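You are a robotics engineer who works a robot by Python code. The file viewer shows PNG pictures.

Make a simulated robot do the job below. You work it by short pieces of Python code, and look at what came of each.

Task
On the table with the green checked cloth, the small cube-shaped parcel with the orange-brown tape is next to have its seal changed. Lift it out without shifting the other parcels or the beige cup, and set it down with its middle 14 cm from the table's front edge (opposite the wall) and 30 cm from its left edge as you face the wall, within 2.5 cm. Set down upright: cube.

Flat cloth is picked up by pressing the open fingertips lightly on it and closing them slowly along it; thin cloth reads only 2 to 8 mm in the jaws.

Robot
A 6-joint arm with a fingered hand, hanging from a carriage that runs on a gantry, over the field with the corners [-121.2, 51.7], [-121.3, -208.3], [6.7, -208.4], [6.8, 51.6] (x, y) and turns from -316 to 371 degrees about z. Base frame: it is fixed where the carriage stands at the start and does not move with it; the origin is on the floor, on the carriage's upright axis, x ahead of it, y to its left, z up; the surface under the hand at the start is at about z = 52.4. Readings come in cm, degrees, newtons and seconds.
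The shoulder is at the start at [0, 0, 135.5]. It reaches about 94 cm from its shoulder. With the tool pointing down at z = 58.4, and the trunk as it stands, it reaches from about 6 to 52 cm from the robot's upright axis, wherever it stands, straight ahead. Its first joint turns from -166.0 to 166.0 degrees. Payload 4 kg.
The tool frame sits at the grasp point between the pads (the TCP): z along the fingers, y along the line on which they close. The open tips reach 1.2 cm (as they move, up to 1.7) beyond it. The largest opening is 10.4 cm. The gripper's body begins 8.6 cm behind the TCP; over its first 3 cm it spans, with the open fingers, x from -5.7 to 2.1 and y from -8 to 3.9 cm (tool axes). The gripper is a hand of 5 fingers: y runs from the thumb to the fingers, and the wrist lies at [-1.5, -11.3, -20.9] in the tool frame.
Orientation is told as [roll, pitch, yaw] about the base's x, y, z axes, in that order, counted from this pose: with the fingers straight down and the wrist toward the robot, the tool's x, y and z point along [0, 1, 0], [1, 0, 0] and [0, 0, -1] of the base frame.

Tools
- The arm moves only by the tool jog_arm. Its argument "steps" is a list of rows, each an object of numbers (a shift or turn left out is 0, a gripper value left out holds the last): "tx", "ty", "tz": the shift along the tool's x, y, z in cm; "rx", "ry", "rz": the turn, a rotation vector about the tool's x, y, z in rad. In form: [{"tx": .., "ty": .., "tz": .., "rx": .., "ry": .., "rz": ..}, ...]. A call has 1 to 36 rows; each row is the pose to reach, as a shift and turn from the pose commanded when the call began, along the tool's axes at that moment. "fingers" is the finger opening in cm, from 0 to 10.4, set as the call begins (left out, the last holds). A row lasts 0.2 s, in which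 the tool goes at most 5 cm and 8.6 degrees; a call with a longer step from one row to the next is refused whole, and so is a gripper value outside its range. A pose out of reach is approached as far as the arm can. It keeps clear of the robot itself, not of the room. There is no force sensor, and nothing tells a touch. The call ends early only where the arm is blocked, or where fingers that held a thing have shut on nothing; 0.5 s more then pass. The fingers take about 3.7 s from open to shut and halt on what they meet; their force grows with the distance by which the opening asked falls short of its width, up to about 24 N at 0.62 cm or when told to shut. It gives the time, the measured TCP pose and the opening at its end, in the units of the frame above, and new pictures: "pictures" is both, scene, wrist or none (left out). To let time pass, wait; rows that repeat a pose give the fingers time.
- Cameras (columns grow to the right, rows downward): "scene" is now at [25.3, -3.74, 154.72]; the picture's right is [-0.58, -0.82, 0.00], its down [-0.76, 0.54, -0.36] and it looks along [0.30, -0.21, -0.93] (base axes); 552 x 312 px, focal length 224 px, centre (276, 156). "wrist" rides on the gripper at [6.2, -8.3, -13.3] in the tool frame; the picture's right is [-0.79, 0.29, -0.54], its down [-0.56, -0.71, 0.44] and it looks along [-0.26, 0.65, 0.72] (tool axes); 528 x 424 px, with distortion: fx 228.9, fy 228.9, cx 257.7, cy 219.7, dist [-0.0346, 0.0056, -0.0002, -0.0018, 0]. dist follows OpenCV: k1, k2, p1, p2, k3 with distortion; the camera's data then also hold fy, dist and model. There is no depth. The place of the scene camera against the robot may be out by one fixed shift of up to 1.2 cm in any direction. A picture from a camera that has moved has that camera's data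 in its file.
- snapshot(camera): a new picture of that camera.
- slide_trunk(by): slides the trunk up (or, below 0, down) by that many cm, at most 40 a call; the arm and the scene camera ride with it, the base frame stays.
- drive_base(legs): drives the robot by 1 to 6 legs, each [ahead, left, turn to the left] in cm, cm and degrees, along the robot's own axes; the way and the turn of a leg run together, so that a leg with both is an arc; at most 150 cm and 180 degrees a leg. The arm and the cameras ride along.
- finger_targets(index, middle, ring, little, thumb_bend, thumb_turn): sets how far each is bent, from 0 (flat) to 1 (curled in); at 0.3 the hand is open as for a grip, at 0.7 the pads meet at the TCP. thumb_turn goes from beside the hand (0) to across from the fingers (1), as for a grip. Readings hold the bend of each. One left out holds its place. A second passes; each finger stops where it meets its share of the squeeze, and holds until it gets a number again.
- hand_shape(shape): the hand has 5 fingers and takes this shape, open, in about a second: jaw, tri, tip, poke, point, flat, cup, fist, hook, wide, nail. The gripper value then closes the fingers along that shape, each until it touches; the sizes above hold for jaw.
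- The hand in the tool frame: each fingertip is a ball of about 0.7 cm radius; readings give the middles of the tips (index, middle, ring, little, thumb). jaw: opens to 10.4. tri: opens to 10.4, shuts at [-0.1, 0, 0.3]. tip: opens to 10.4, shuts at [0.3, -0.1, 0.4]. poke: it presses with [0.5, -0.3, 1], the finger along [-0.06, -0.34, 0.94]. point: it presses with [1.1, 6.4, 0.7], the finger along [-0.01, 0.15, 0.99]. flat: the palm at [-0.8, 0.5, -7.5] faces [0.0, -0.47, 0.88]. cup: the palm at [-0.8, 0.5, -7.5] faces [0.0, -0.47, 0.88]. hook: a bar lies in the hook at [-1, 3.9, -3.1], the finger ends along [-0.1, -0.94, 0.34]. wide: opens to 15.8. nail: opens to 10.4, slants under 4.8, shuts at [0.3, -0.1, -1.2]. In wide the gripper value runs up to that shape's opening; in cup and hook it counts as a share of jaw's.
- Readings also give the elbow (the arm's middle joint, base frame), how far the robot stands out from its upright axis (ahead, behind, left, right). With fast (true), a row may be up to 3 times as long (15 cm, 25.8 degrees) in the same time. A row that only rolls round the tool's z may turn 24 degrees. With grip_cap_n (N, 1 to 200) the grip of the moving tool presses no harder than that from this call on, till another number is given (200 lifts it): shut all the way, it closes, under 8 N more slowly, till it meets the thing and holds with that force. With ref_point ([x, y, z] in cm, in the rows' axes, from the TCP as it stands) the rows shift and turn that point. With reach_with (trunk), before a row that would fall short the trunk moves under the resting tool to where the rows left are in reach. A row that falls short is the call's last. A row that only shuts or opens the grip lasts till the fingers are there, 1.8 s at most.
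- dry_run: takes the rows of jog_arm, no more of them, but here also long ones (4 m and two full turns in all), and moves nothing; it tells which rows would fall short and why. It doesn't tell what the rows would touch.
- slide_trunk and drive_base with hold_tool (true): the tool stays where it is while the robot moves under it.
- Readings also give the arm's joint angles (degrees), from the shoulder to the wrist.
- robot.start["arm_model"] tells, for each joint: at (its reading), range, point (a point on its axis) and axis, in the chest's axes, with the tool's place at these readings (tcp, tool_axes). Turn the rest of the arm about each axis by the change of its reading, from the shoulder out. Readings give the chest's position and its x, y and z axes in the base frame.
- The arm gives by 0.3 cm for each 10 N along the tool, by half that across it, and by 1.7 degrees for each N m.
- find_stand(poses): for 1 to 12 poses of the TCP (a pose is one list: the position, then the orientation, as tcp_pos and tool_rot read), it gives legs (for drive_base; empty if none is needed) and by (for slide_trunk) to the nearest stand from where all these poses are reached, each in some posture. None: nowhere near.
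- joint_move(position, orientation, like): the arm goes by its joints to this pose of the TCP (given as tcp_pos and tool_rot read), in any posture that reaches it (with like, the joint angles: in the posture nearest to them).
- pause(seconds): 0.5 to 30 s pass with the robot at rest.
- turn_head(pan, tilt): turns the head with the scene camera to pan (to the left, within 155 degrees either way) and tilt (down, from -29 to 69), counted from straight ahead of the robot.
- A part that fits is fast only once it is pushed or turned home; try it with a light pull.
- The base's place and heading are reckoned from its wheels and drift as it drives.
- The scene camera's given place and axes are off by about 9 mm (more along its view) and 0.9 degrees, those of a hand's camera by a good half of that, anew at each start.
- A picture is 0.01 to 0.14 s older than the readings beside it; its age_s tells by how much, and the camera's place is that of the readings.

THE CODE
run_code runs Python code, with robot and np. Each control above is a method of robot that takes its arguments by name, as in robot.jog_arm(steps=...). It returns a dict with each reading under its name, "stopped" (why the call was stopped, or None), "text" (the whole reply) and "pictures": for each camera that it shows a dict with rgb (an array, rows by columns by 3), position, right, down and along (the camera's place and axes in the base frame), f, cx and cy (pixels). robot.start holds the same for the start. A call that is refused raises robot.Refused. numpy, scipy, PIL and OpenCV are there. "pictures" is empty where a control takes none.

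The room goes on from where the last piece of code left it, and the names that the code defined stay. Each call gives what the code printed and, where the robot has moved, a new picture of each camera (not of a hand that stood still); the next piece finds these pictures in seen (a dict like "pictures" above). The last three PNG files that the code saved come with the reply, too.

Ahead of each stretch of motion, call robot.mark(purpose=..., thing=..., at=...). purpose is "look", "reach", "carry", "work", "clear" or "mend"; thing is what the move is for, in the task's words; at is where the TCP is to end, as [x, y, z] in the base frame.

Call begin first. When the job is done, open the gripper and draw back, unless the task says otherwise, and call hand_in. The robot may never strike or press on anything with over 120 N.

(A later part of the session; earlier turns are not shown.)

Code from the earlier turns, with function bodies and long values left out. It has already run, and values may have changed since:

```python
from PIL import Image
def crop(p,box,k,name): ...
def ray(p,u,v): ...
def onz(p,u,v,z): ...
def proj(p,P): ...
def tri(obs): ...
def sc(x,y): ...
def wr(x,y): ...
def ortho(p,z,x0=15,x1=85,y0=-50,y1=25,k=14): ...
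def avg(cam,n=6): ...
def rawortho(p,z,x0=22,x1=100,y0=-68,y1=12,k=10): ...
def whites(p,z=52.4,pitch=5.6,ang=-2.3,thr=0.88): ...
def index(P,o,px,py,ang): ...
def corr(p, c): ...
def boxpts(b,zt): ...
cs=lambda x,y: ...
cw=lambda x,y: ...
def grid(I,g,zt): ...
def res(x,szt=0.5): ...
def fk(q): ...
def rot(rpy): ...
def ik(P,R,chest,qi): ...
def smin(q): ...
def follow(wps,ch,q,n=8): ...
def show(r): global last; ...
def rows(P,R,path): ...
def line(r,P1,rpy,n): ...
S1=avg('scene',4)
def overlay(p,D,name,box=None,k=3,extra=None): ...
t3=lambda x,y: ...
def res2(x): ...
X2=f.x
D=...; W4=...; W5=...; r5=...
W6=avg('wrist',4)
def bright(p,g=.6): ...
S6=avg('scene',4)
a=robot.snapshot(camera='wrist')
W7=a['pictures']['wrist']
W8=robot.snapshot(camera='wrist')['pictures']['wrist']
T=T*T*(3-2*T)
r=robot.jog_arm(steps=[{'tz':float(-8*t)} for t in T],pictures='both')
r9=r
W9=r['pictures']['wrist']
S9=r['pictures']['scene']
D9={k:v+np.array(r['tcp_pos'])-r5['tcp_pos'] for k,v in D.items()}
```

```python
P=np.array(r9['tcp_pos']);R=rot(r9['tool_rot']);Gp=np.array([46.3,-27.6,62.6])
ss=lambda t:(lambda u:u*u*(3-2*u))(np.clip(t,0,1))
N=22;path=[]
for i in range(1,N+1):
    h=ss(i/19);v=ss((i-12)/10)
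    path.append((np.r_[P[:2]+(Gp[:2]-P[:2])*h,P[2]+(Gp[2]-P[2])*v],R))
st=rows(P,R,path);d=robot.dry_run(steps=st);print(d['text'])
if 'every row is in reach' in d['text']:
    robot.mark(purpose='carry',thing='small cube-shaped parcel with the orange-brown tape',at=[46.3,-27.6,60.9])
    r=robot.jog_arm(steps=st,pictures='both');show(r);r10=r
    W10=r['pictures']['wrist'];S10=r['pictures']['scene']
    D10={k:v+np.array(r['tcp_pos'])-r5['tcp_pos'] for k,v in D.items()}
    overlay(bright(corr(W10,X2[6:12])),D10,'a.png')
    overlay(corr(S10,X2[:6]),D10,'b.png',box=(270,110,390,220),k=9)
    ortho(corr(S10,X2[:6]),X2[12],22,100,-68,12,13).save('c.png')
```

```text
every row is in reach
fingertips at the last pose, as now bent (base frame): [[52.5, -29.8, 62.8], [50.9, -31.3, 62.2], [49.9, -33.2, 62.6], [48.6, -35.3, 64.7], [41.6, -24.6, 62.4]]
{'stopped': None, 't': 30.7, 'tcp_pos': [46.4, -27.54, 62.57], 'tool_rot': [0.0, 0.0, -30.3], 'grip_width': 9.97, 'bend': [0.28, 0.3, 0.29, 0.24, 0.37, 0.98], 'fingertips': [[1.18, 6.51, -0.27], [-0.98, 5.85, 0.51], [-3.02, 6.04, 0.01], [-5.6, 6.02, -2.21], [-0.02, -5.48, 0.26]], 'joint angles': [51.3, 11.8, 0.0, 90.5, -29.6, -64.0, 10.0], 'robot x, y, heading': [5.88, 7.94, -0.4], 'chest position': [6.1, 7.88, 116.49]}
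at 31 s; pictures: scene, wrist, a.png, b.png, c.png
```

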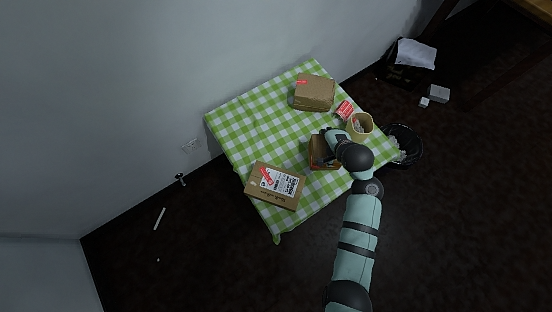

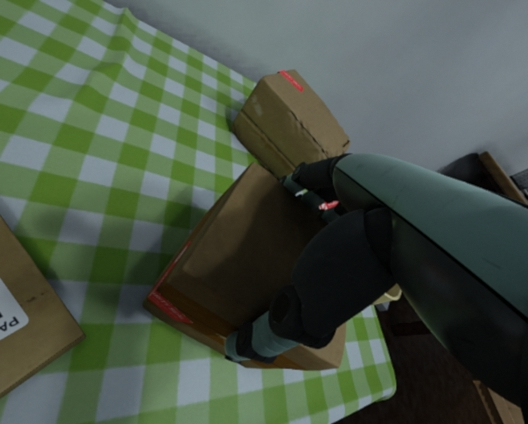

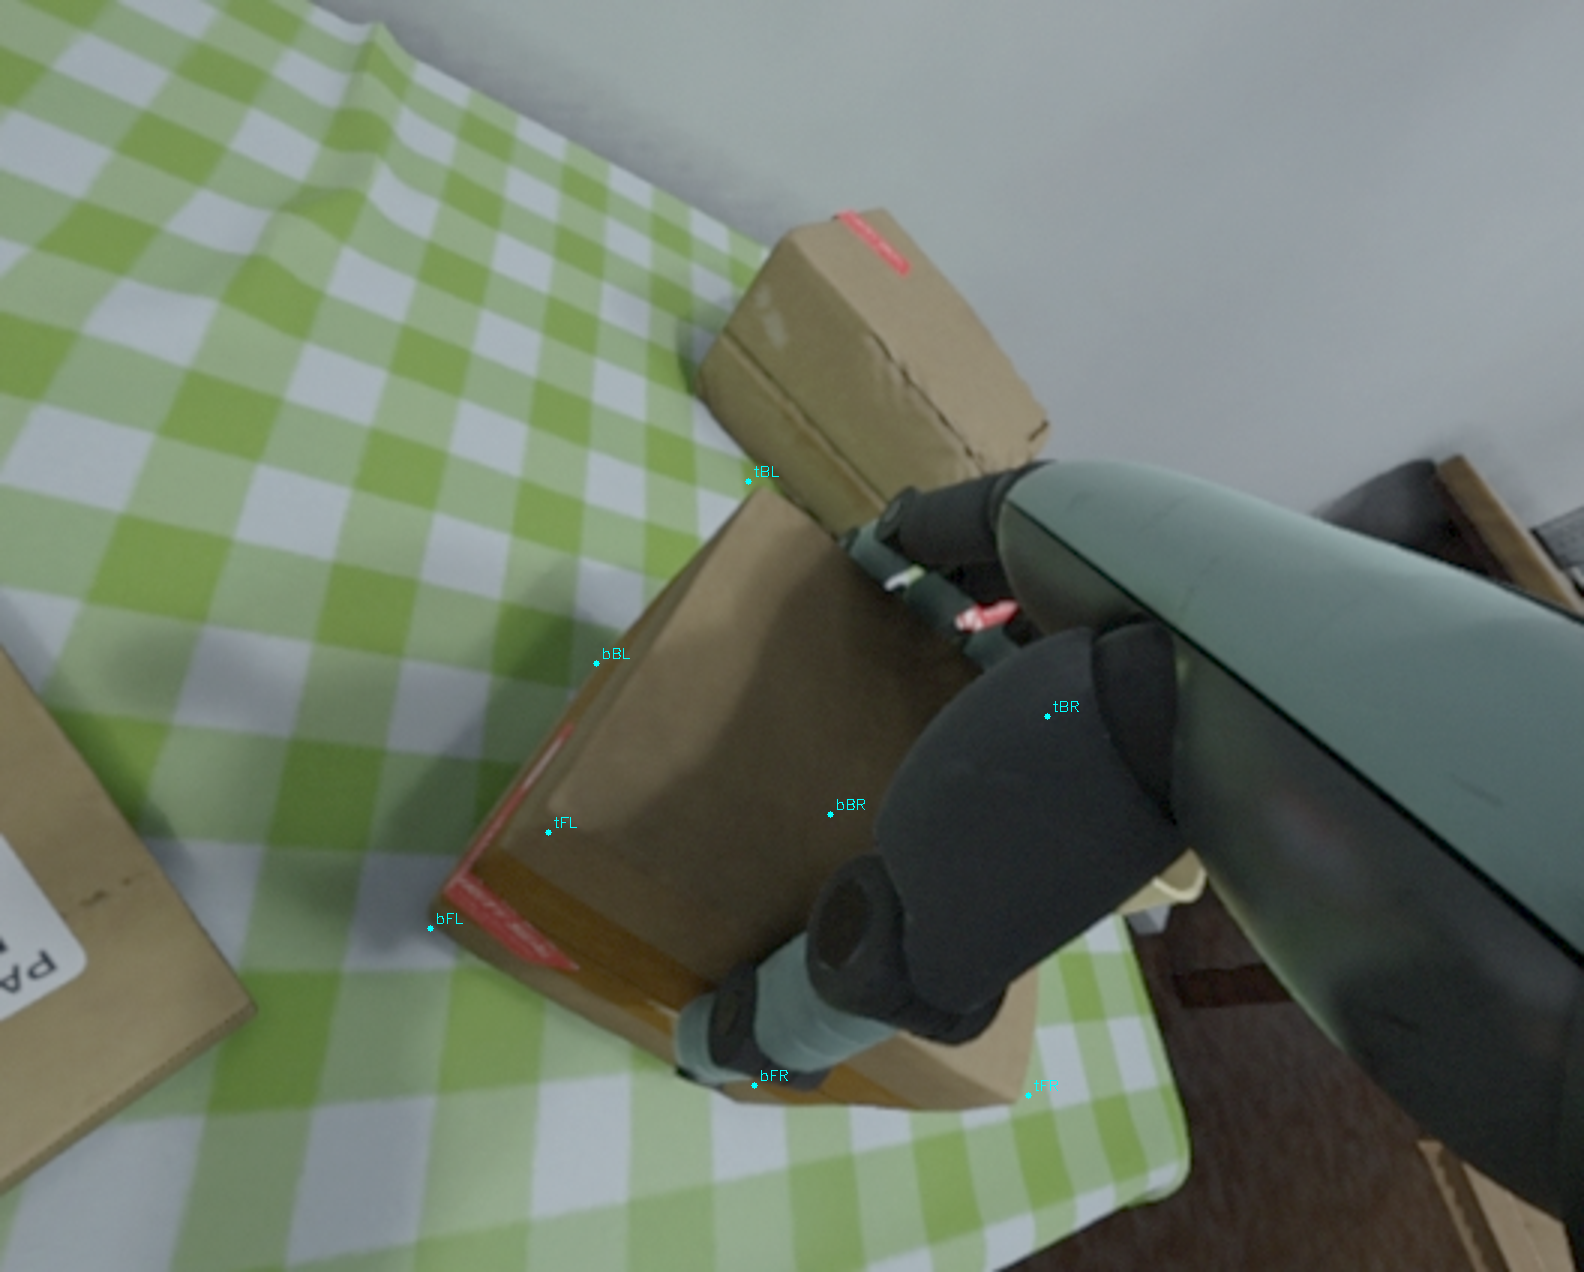

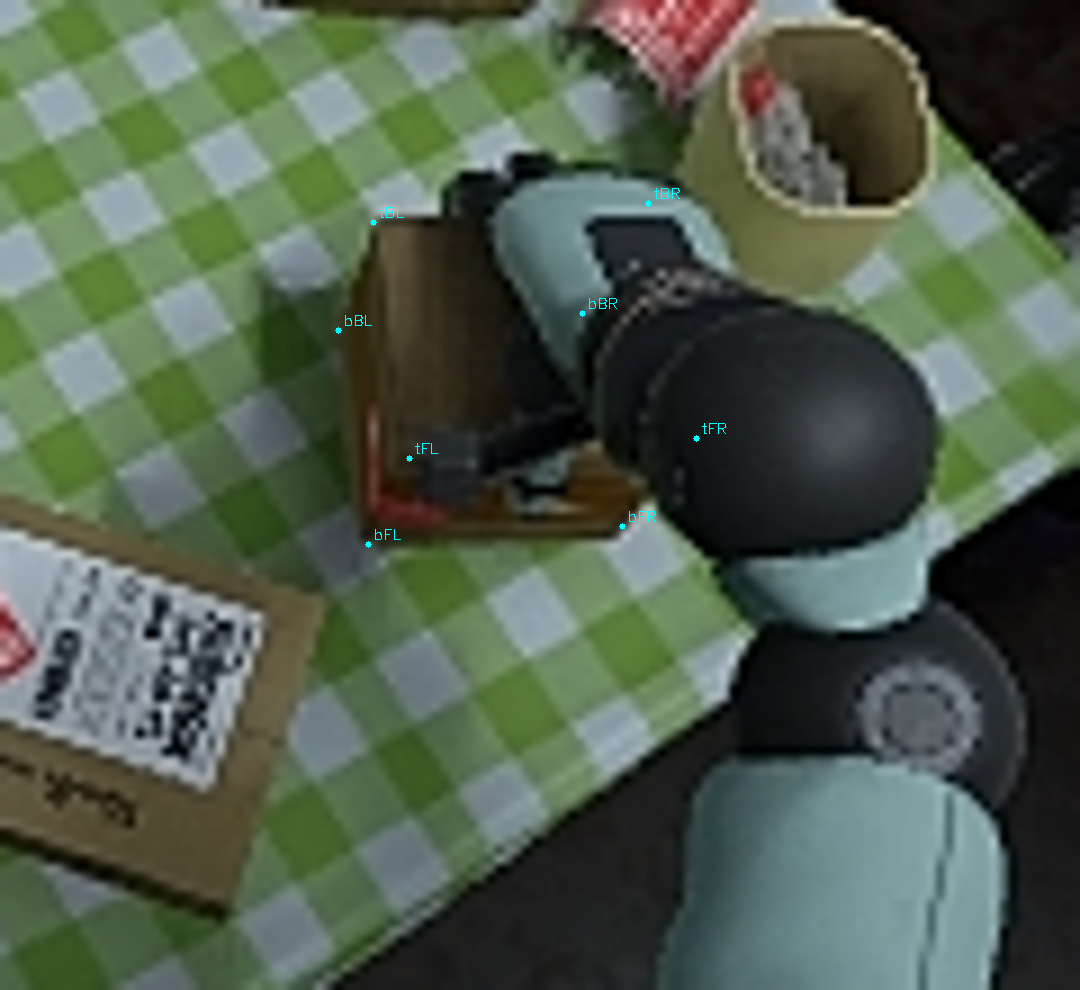

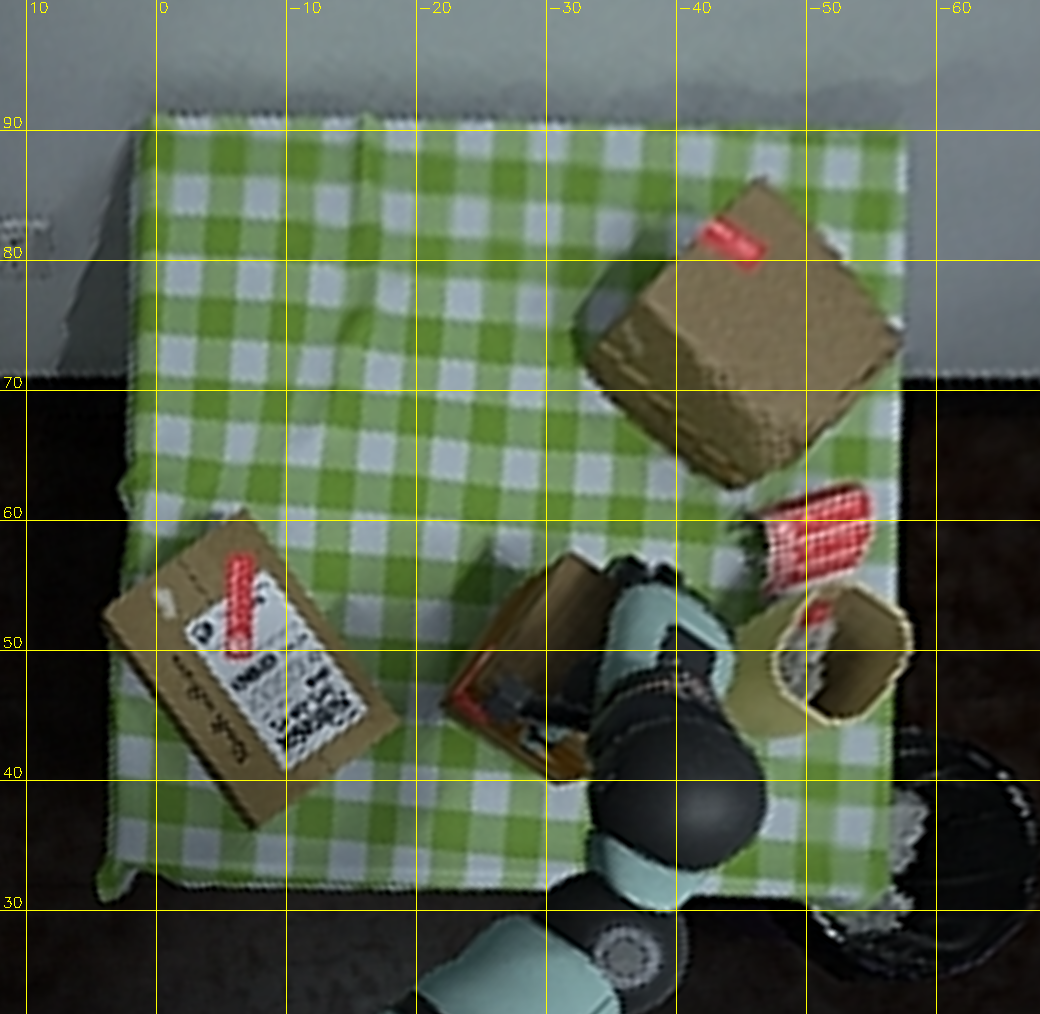

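```python
robot.mark(purpose='carry',thing='small cube-shaped parcel with the orange-brown tape',at=[46.1,-27.3,60.85])
r=robot.jog_arm(steps=line(r10,[46.1,-27.3,60.85],r10['tool_rot'],5),pictures='wrist');show(r);r11=r;W11=r['pictures']['wrist']
robot.mark(purpose='clear',thing='small cube-shaped parcel with the orange-brown tape',at=[46.1,-27.3,80])
r=robot.jog_arm(steps=[{}],fingers=14.5,pictures='wrist');show(r);r12=r;W12=r['pictures']['wrist']
D11={k:v+np.r_[(np.array(r['tcp_pos'])-r5['tcp_pos'])[:2],0] for k,v in D.items()}
overlay(bright(corr(W11,X2[6:12])),D11,'a.png',box=(90,130,390,424),k=3)
overlay(bright(corr(W12,X2[6:12])),D11,'b.png',box=(90,130,390,424),k=3)
```

```text
{'stopped': None, 't': 32.2, 'tcp_pos': [46.17, -27.24, 60.71], 'tool_rot': [-0.1, -0.1, -30.2], 'grip_width': 9.97, 'bend': [0.28, 0.3, 0.29, 0.26, 0.37, 0.98], 'fingertips': [[1.18, 6.51, -0.27], [-0.98, 5.85, 0.51], [-3.02, 6.04, 0.01], [-5.56, 5.89, -2.03], [-0.02, -5.48, 0.26]], 'joint angles': [50.8, 10.6, 0.0, 88.9, -26.4, -61.5, 6.8], 'robot x, y, heading': [5.88, 7.94, -0.4], 'chest position': [6.11, 7.88, 116.49]}
{'stopped': None, 't': 34.2, 'tcp_pos': [46.15, -27.26, 60.68], 'tool_rot': [0.0, 0.0, -30.3], 'grip_width': 14.85, 'bend': [0.12, 0.18, 0.15, 0.0, 0.0, 0.96], 'fingertips': [[1.49, 8.5, -1.74], [-1.01, 7.92, -1.02], [-3.25, 8.06, -1.31], [-5.94, 7.65, -3.69], [0.05, -7.99, -1.24]], 'joint angles': [50.9, 10.7, 0.0, 88.8, -26.5, -61.5, 6.9], 'robot x, y, heading': [5.88, 7.94, -0.4], 'chest position': [6.11, 7.87, 116.49]}
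at 34 s; pictures: scene, wrist, a.png, b.png
```

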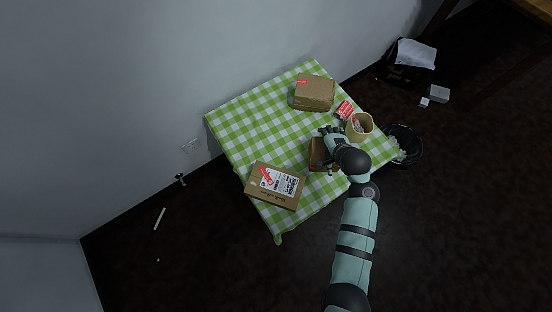

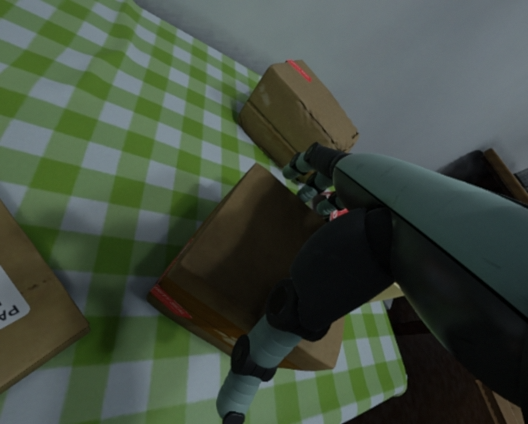

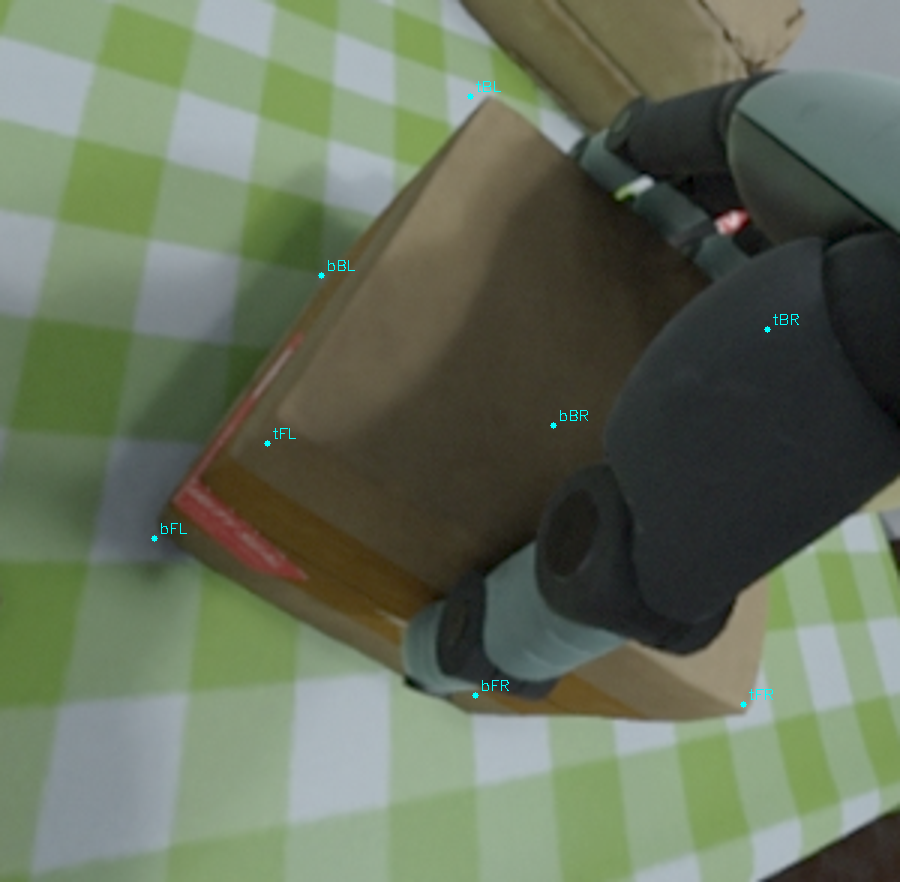

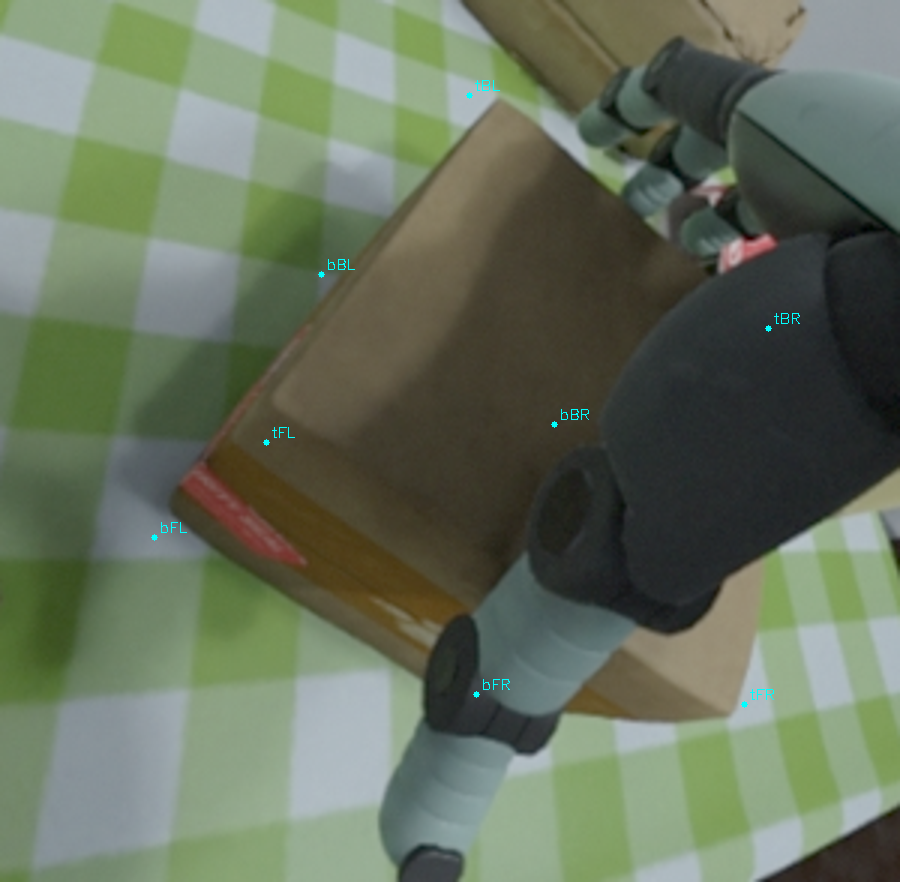

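```python
robot.mark(purpose='clear',thing='small cube-shaped parcel with the orange-brown tape',at=[46.1,-27.3,79.7])
r=robot.slide_trunk(by=19);show(r)
S13=avg('scene',3);W13=avg('wrist',3)
overlay(bright(corr(W13,X2[6:12]),.75),D11,'a.png')
s13=corr(S13,X2[:6]);s1=corr(S1,X2[:6])
A=ortho(s1,X2[12],25,95,-64,8,11);B=ortho(s13,X2[12],25,95,-64,8,11)
C=Image.new('RGB',(A.width*2,A.height));C.paste(A,(0,0));C.paste(B,(A.width,0));C.save('b.png')
overlay(s13,D11,'c.png',box=(270,110,390,220),k=9)
```

```text
{'stopped': None, 't': 37.4, 'tcp_pos': [46.08, -27.28, 79.79], 'tool_rot': [0.0, 0.0, -30.3], 'grip_width': 14.52, 'bend': [0.17, 0.18, 0.15, 0.02, 0.0, 0.96], 'fingertips': [[1.34, 7.84, -1.12], [-1.01, 7.92, -1.02], [-3.29, 7.98, -1.26], [-5.95, 7.29, -3.38], [0.05, -7.99, -1.24]], 'joint angles': [50.9, 10.7, 0.0, 88.7, -26.3, -61.5, 6.8], 'robot x, y, heading': [5.88, 7.94, -0.4], 'chest position': [6.14, 7.89, 135.47]}
at 37 s; pictures: scene, wrist, a.png, b.png, c.png
```

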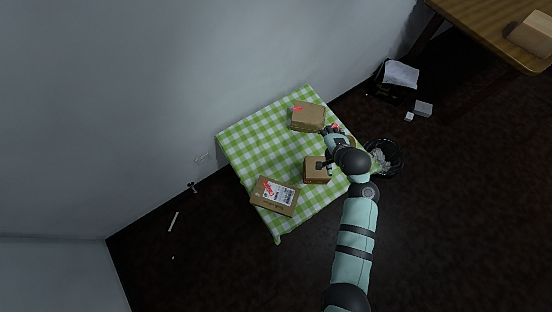

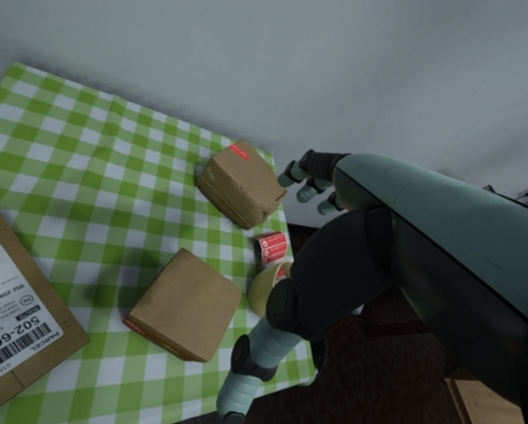

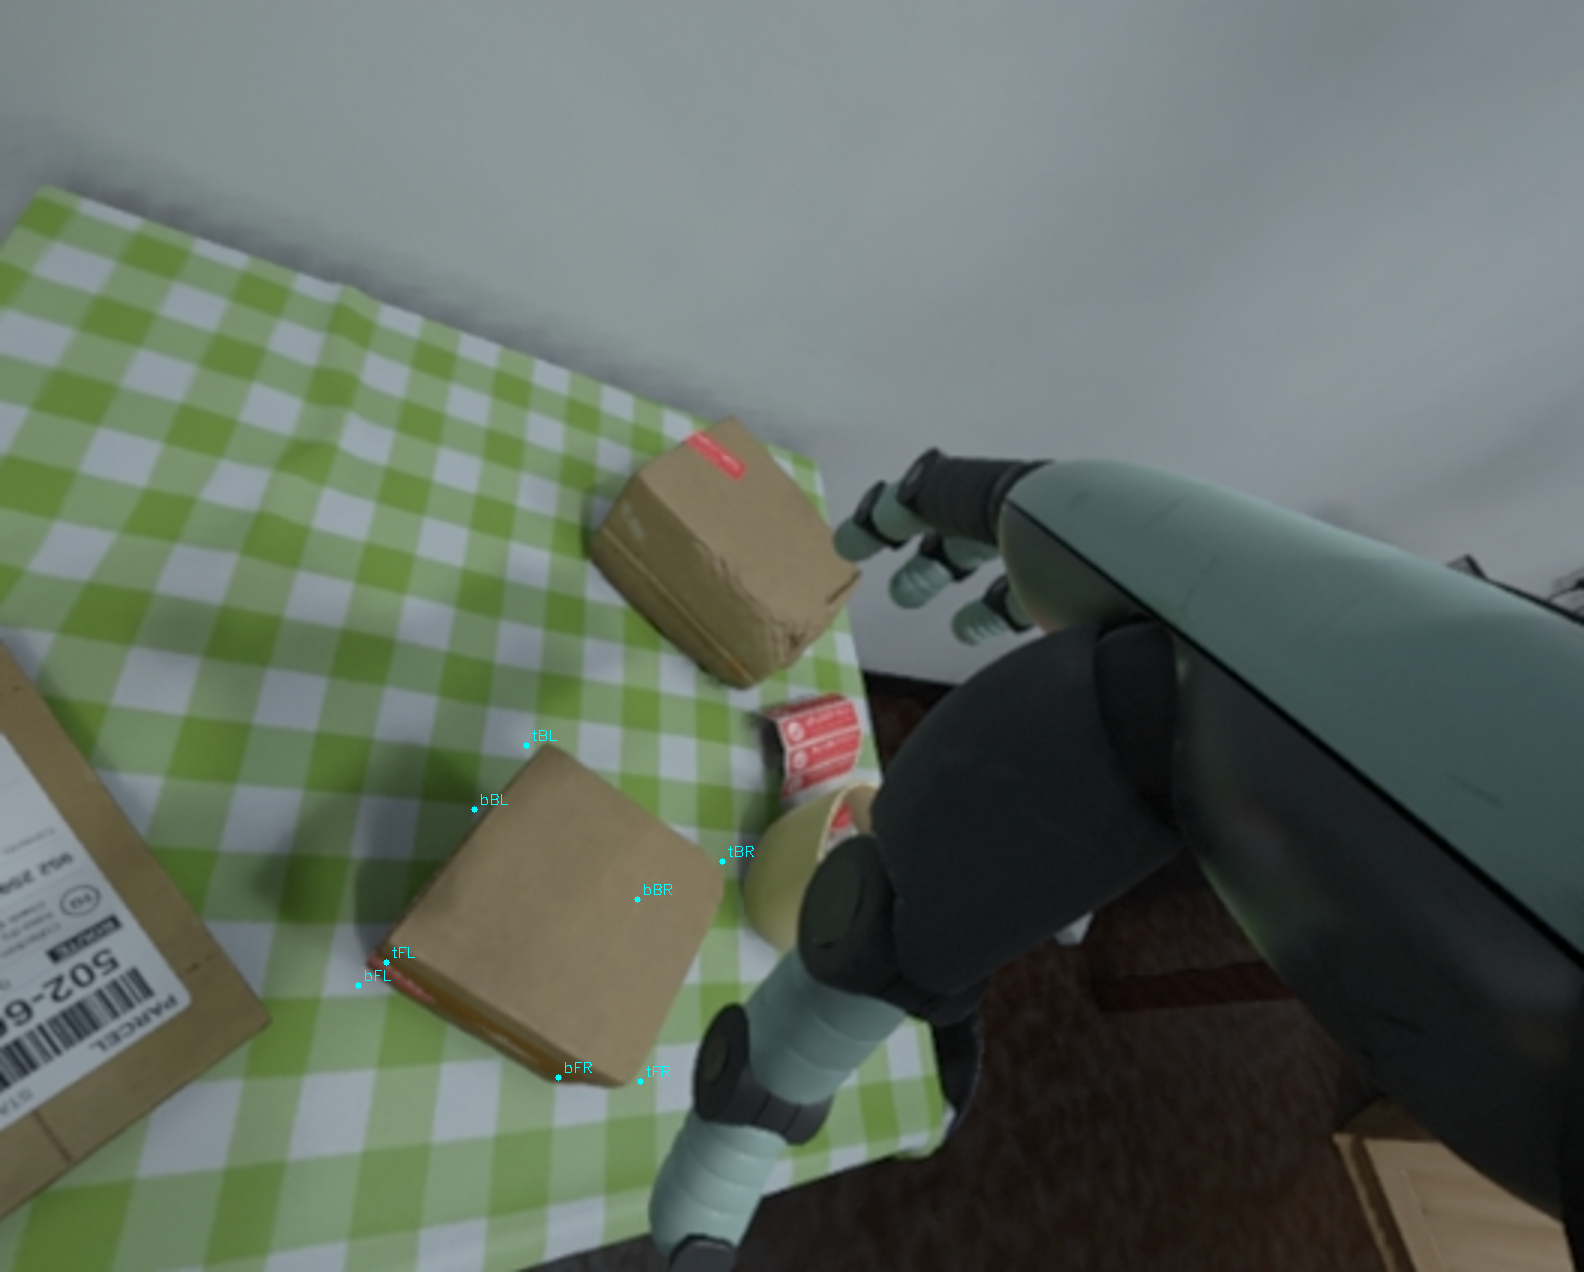

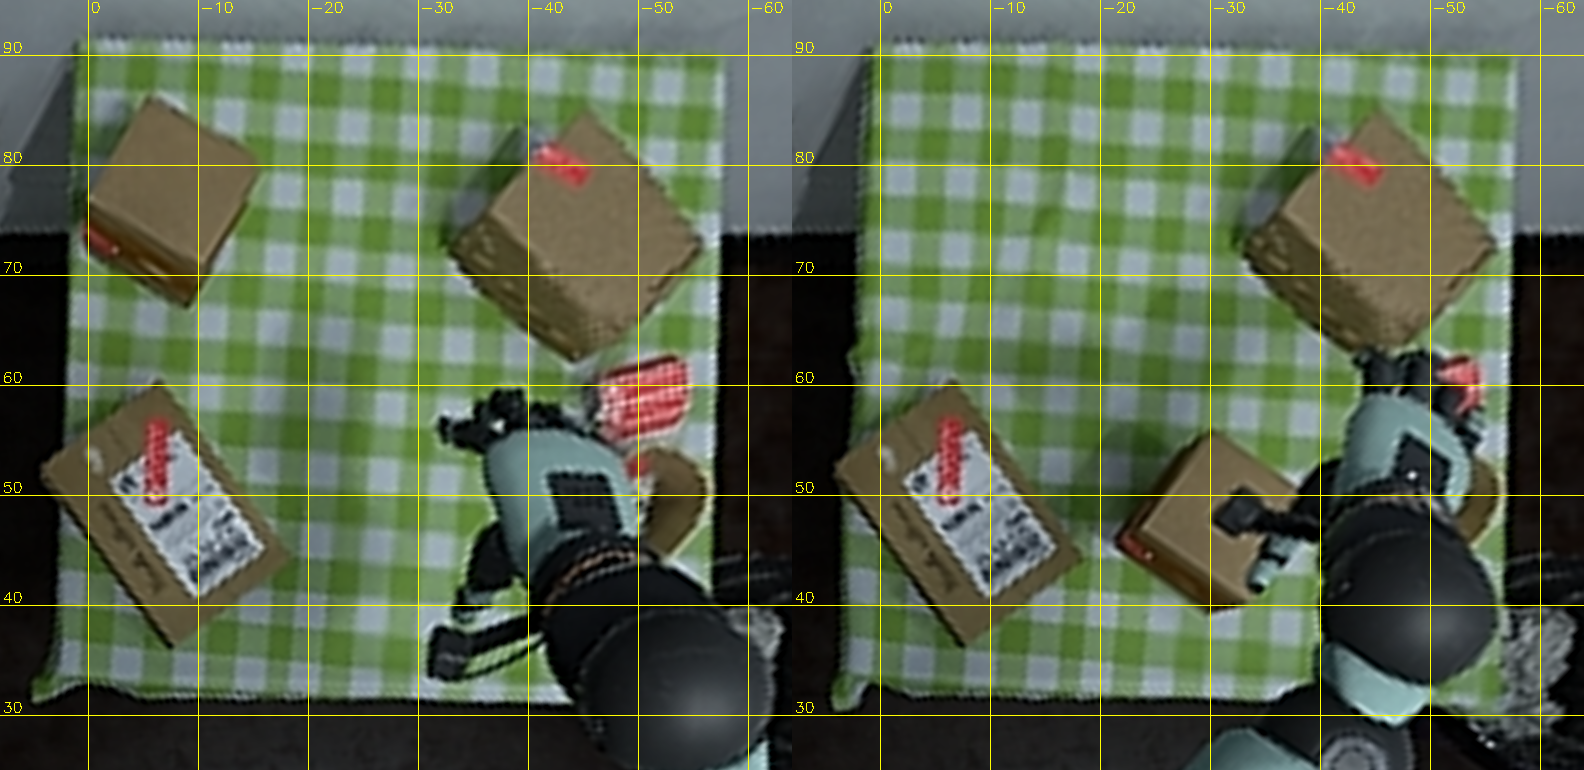

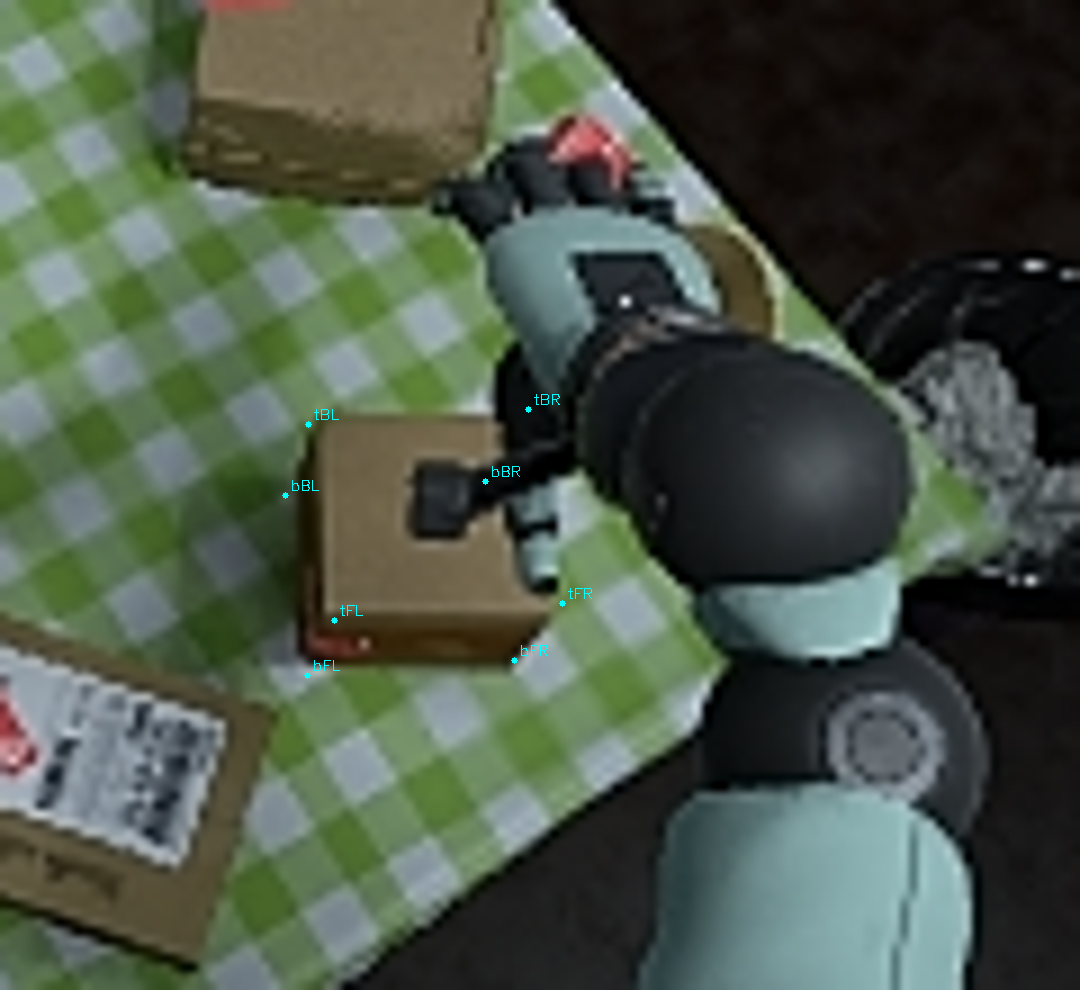

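```python
w13=corr(W13,X2[6:12]);ztop=X2[12]+X2[24]
C4=np.array([onz(w13,*t3(*u),ztop) for u in[(548,741),(730,874),(628,1087),(383,948)]]);c=C4.mean(0)[:2];print(C4,c)
def dist(a,b): a=np.array(a);d=np.array(b)-a;d/=np.linalg.norm(d);e=c-a;return abs(d[0]*e[1]-d[1]*e[0])
print('front',dist([32.7,-10],[31.7,-48]),'left',dist([45.,2.0],[88.,0.9]))
print('front silhouette now',onz(w13,*t3(560,1262),X2[12]),onz(w13,*t3(850,1170),X2[12]))
```

```text
[[ 53.64 -26.83  63.25]
 [ 47.31 -35.57  63.25]
 [ 39.3  -29.78  63.25]
 [ 45.34 -20.79  63.25]] [ 46.4  -28.24]
front 14.17270864504573 left 30.196899126010315
front silhouette now [ 31.7  -30.19  52.76] [ 31.15 -47.79  52.76]
at 37 s; pictures: none, as the robot has not moved
```

Request:
hand_in()

```text
Handed in.
```

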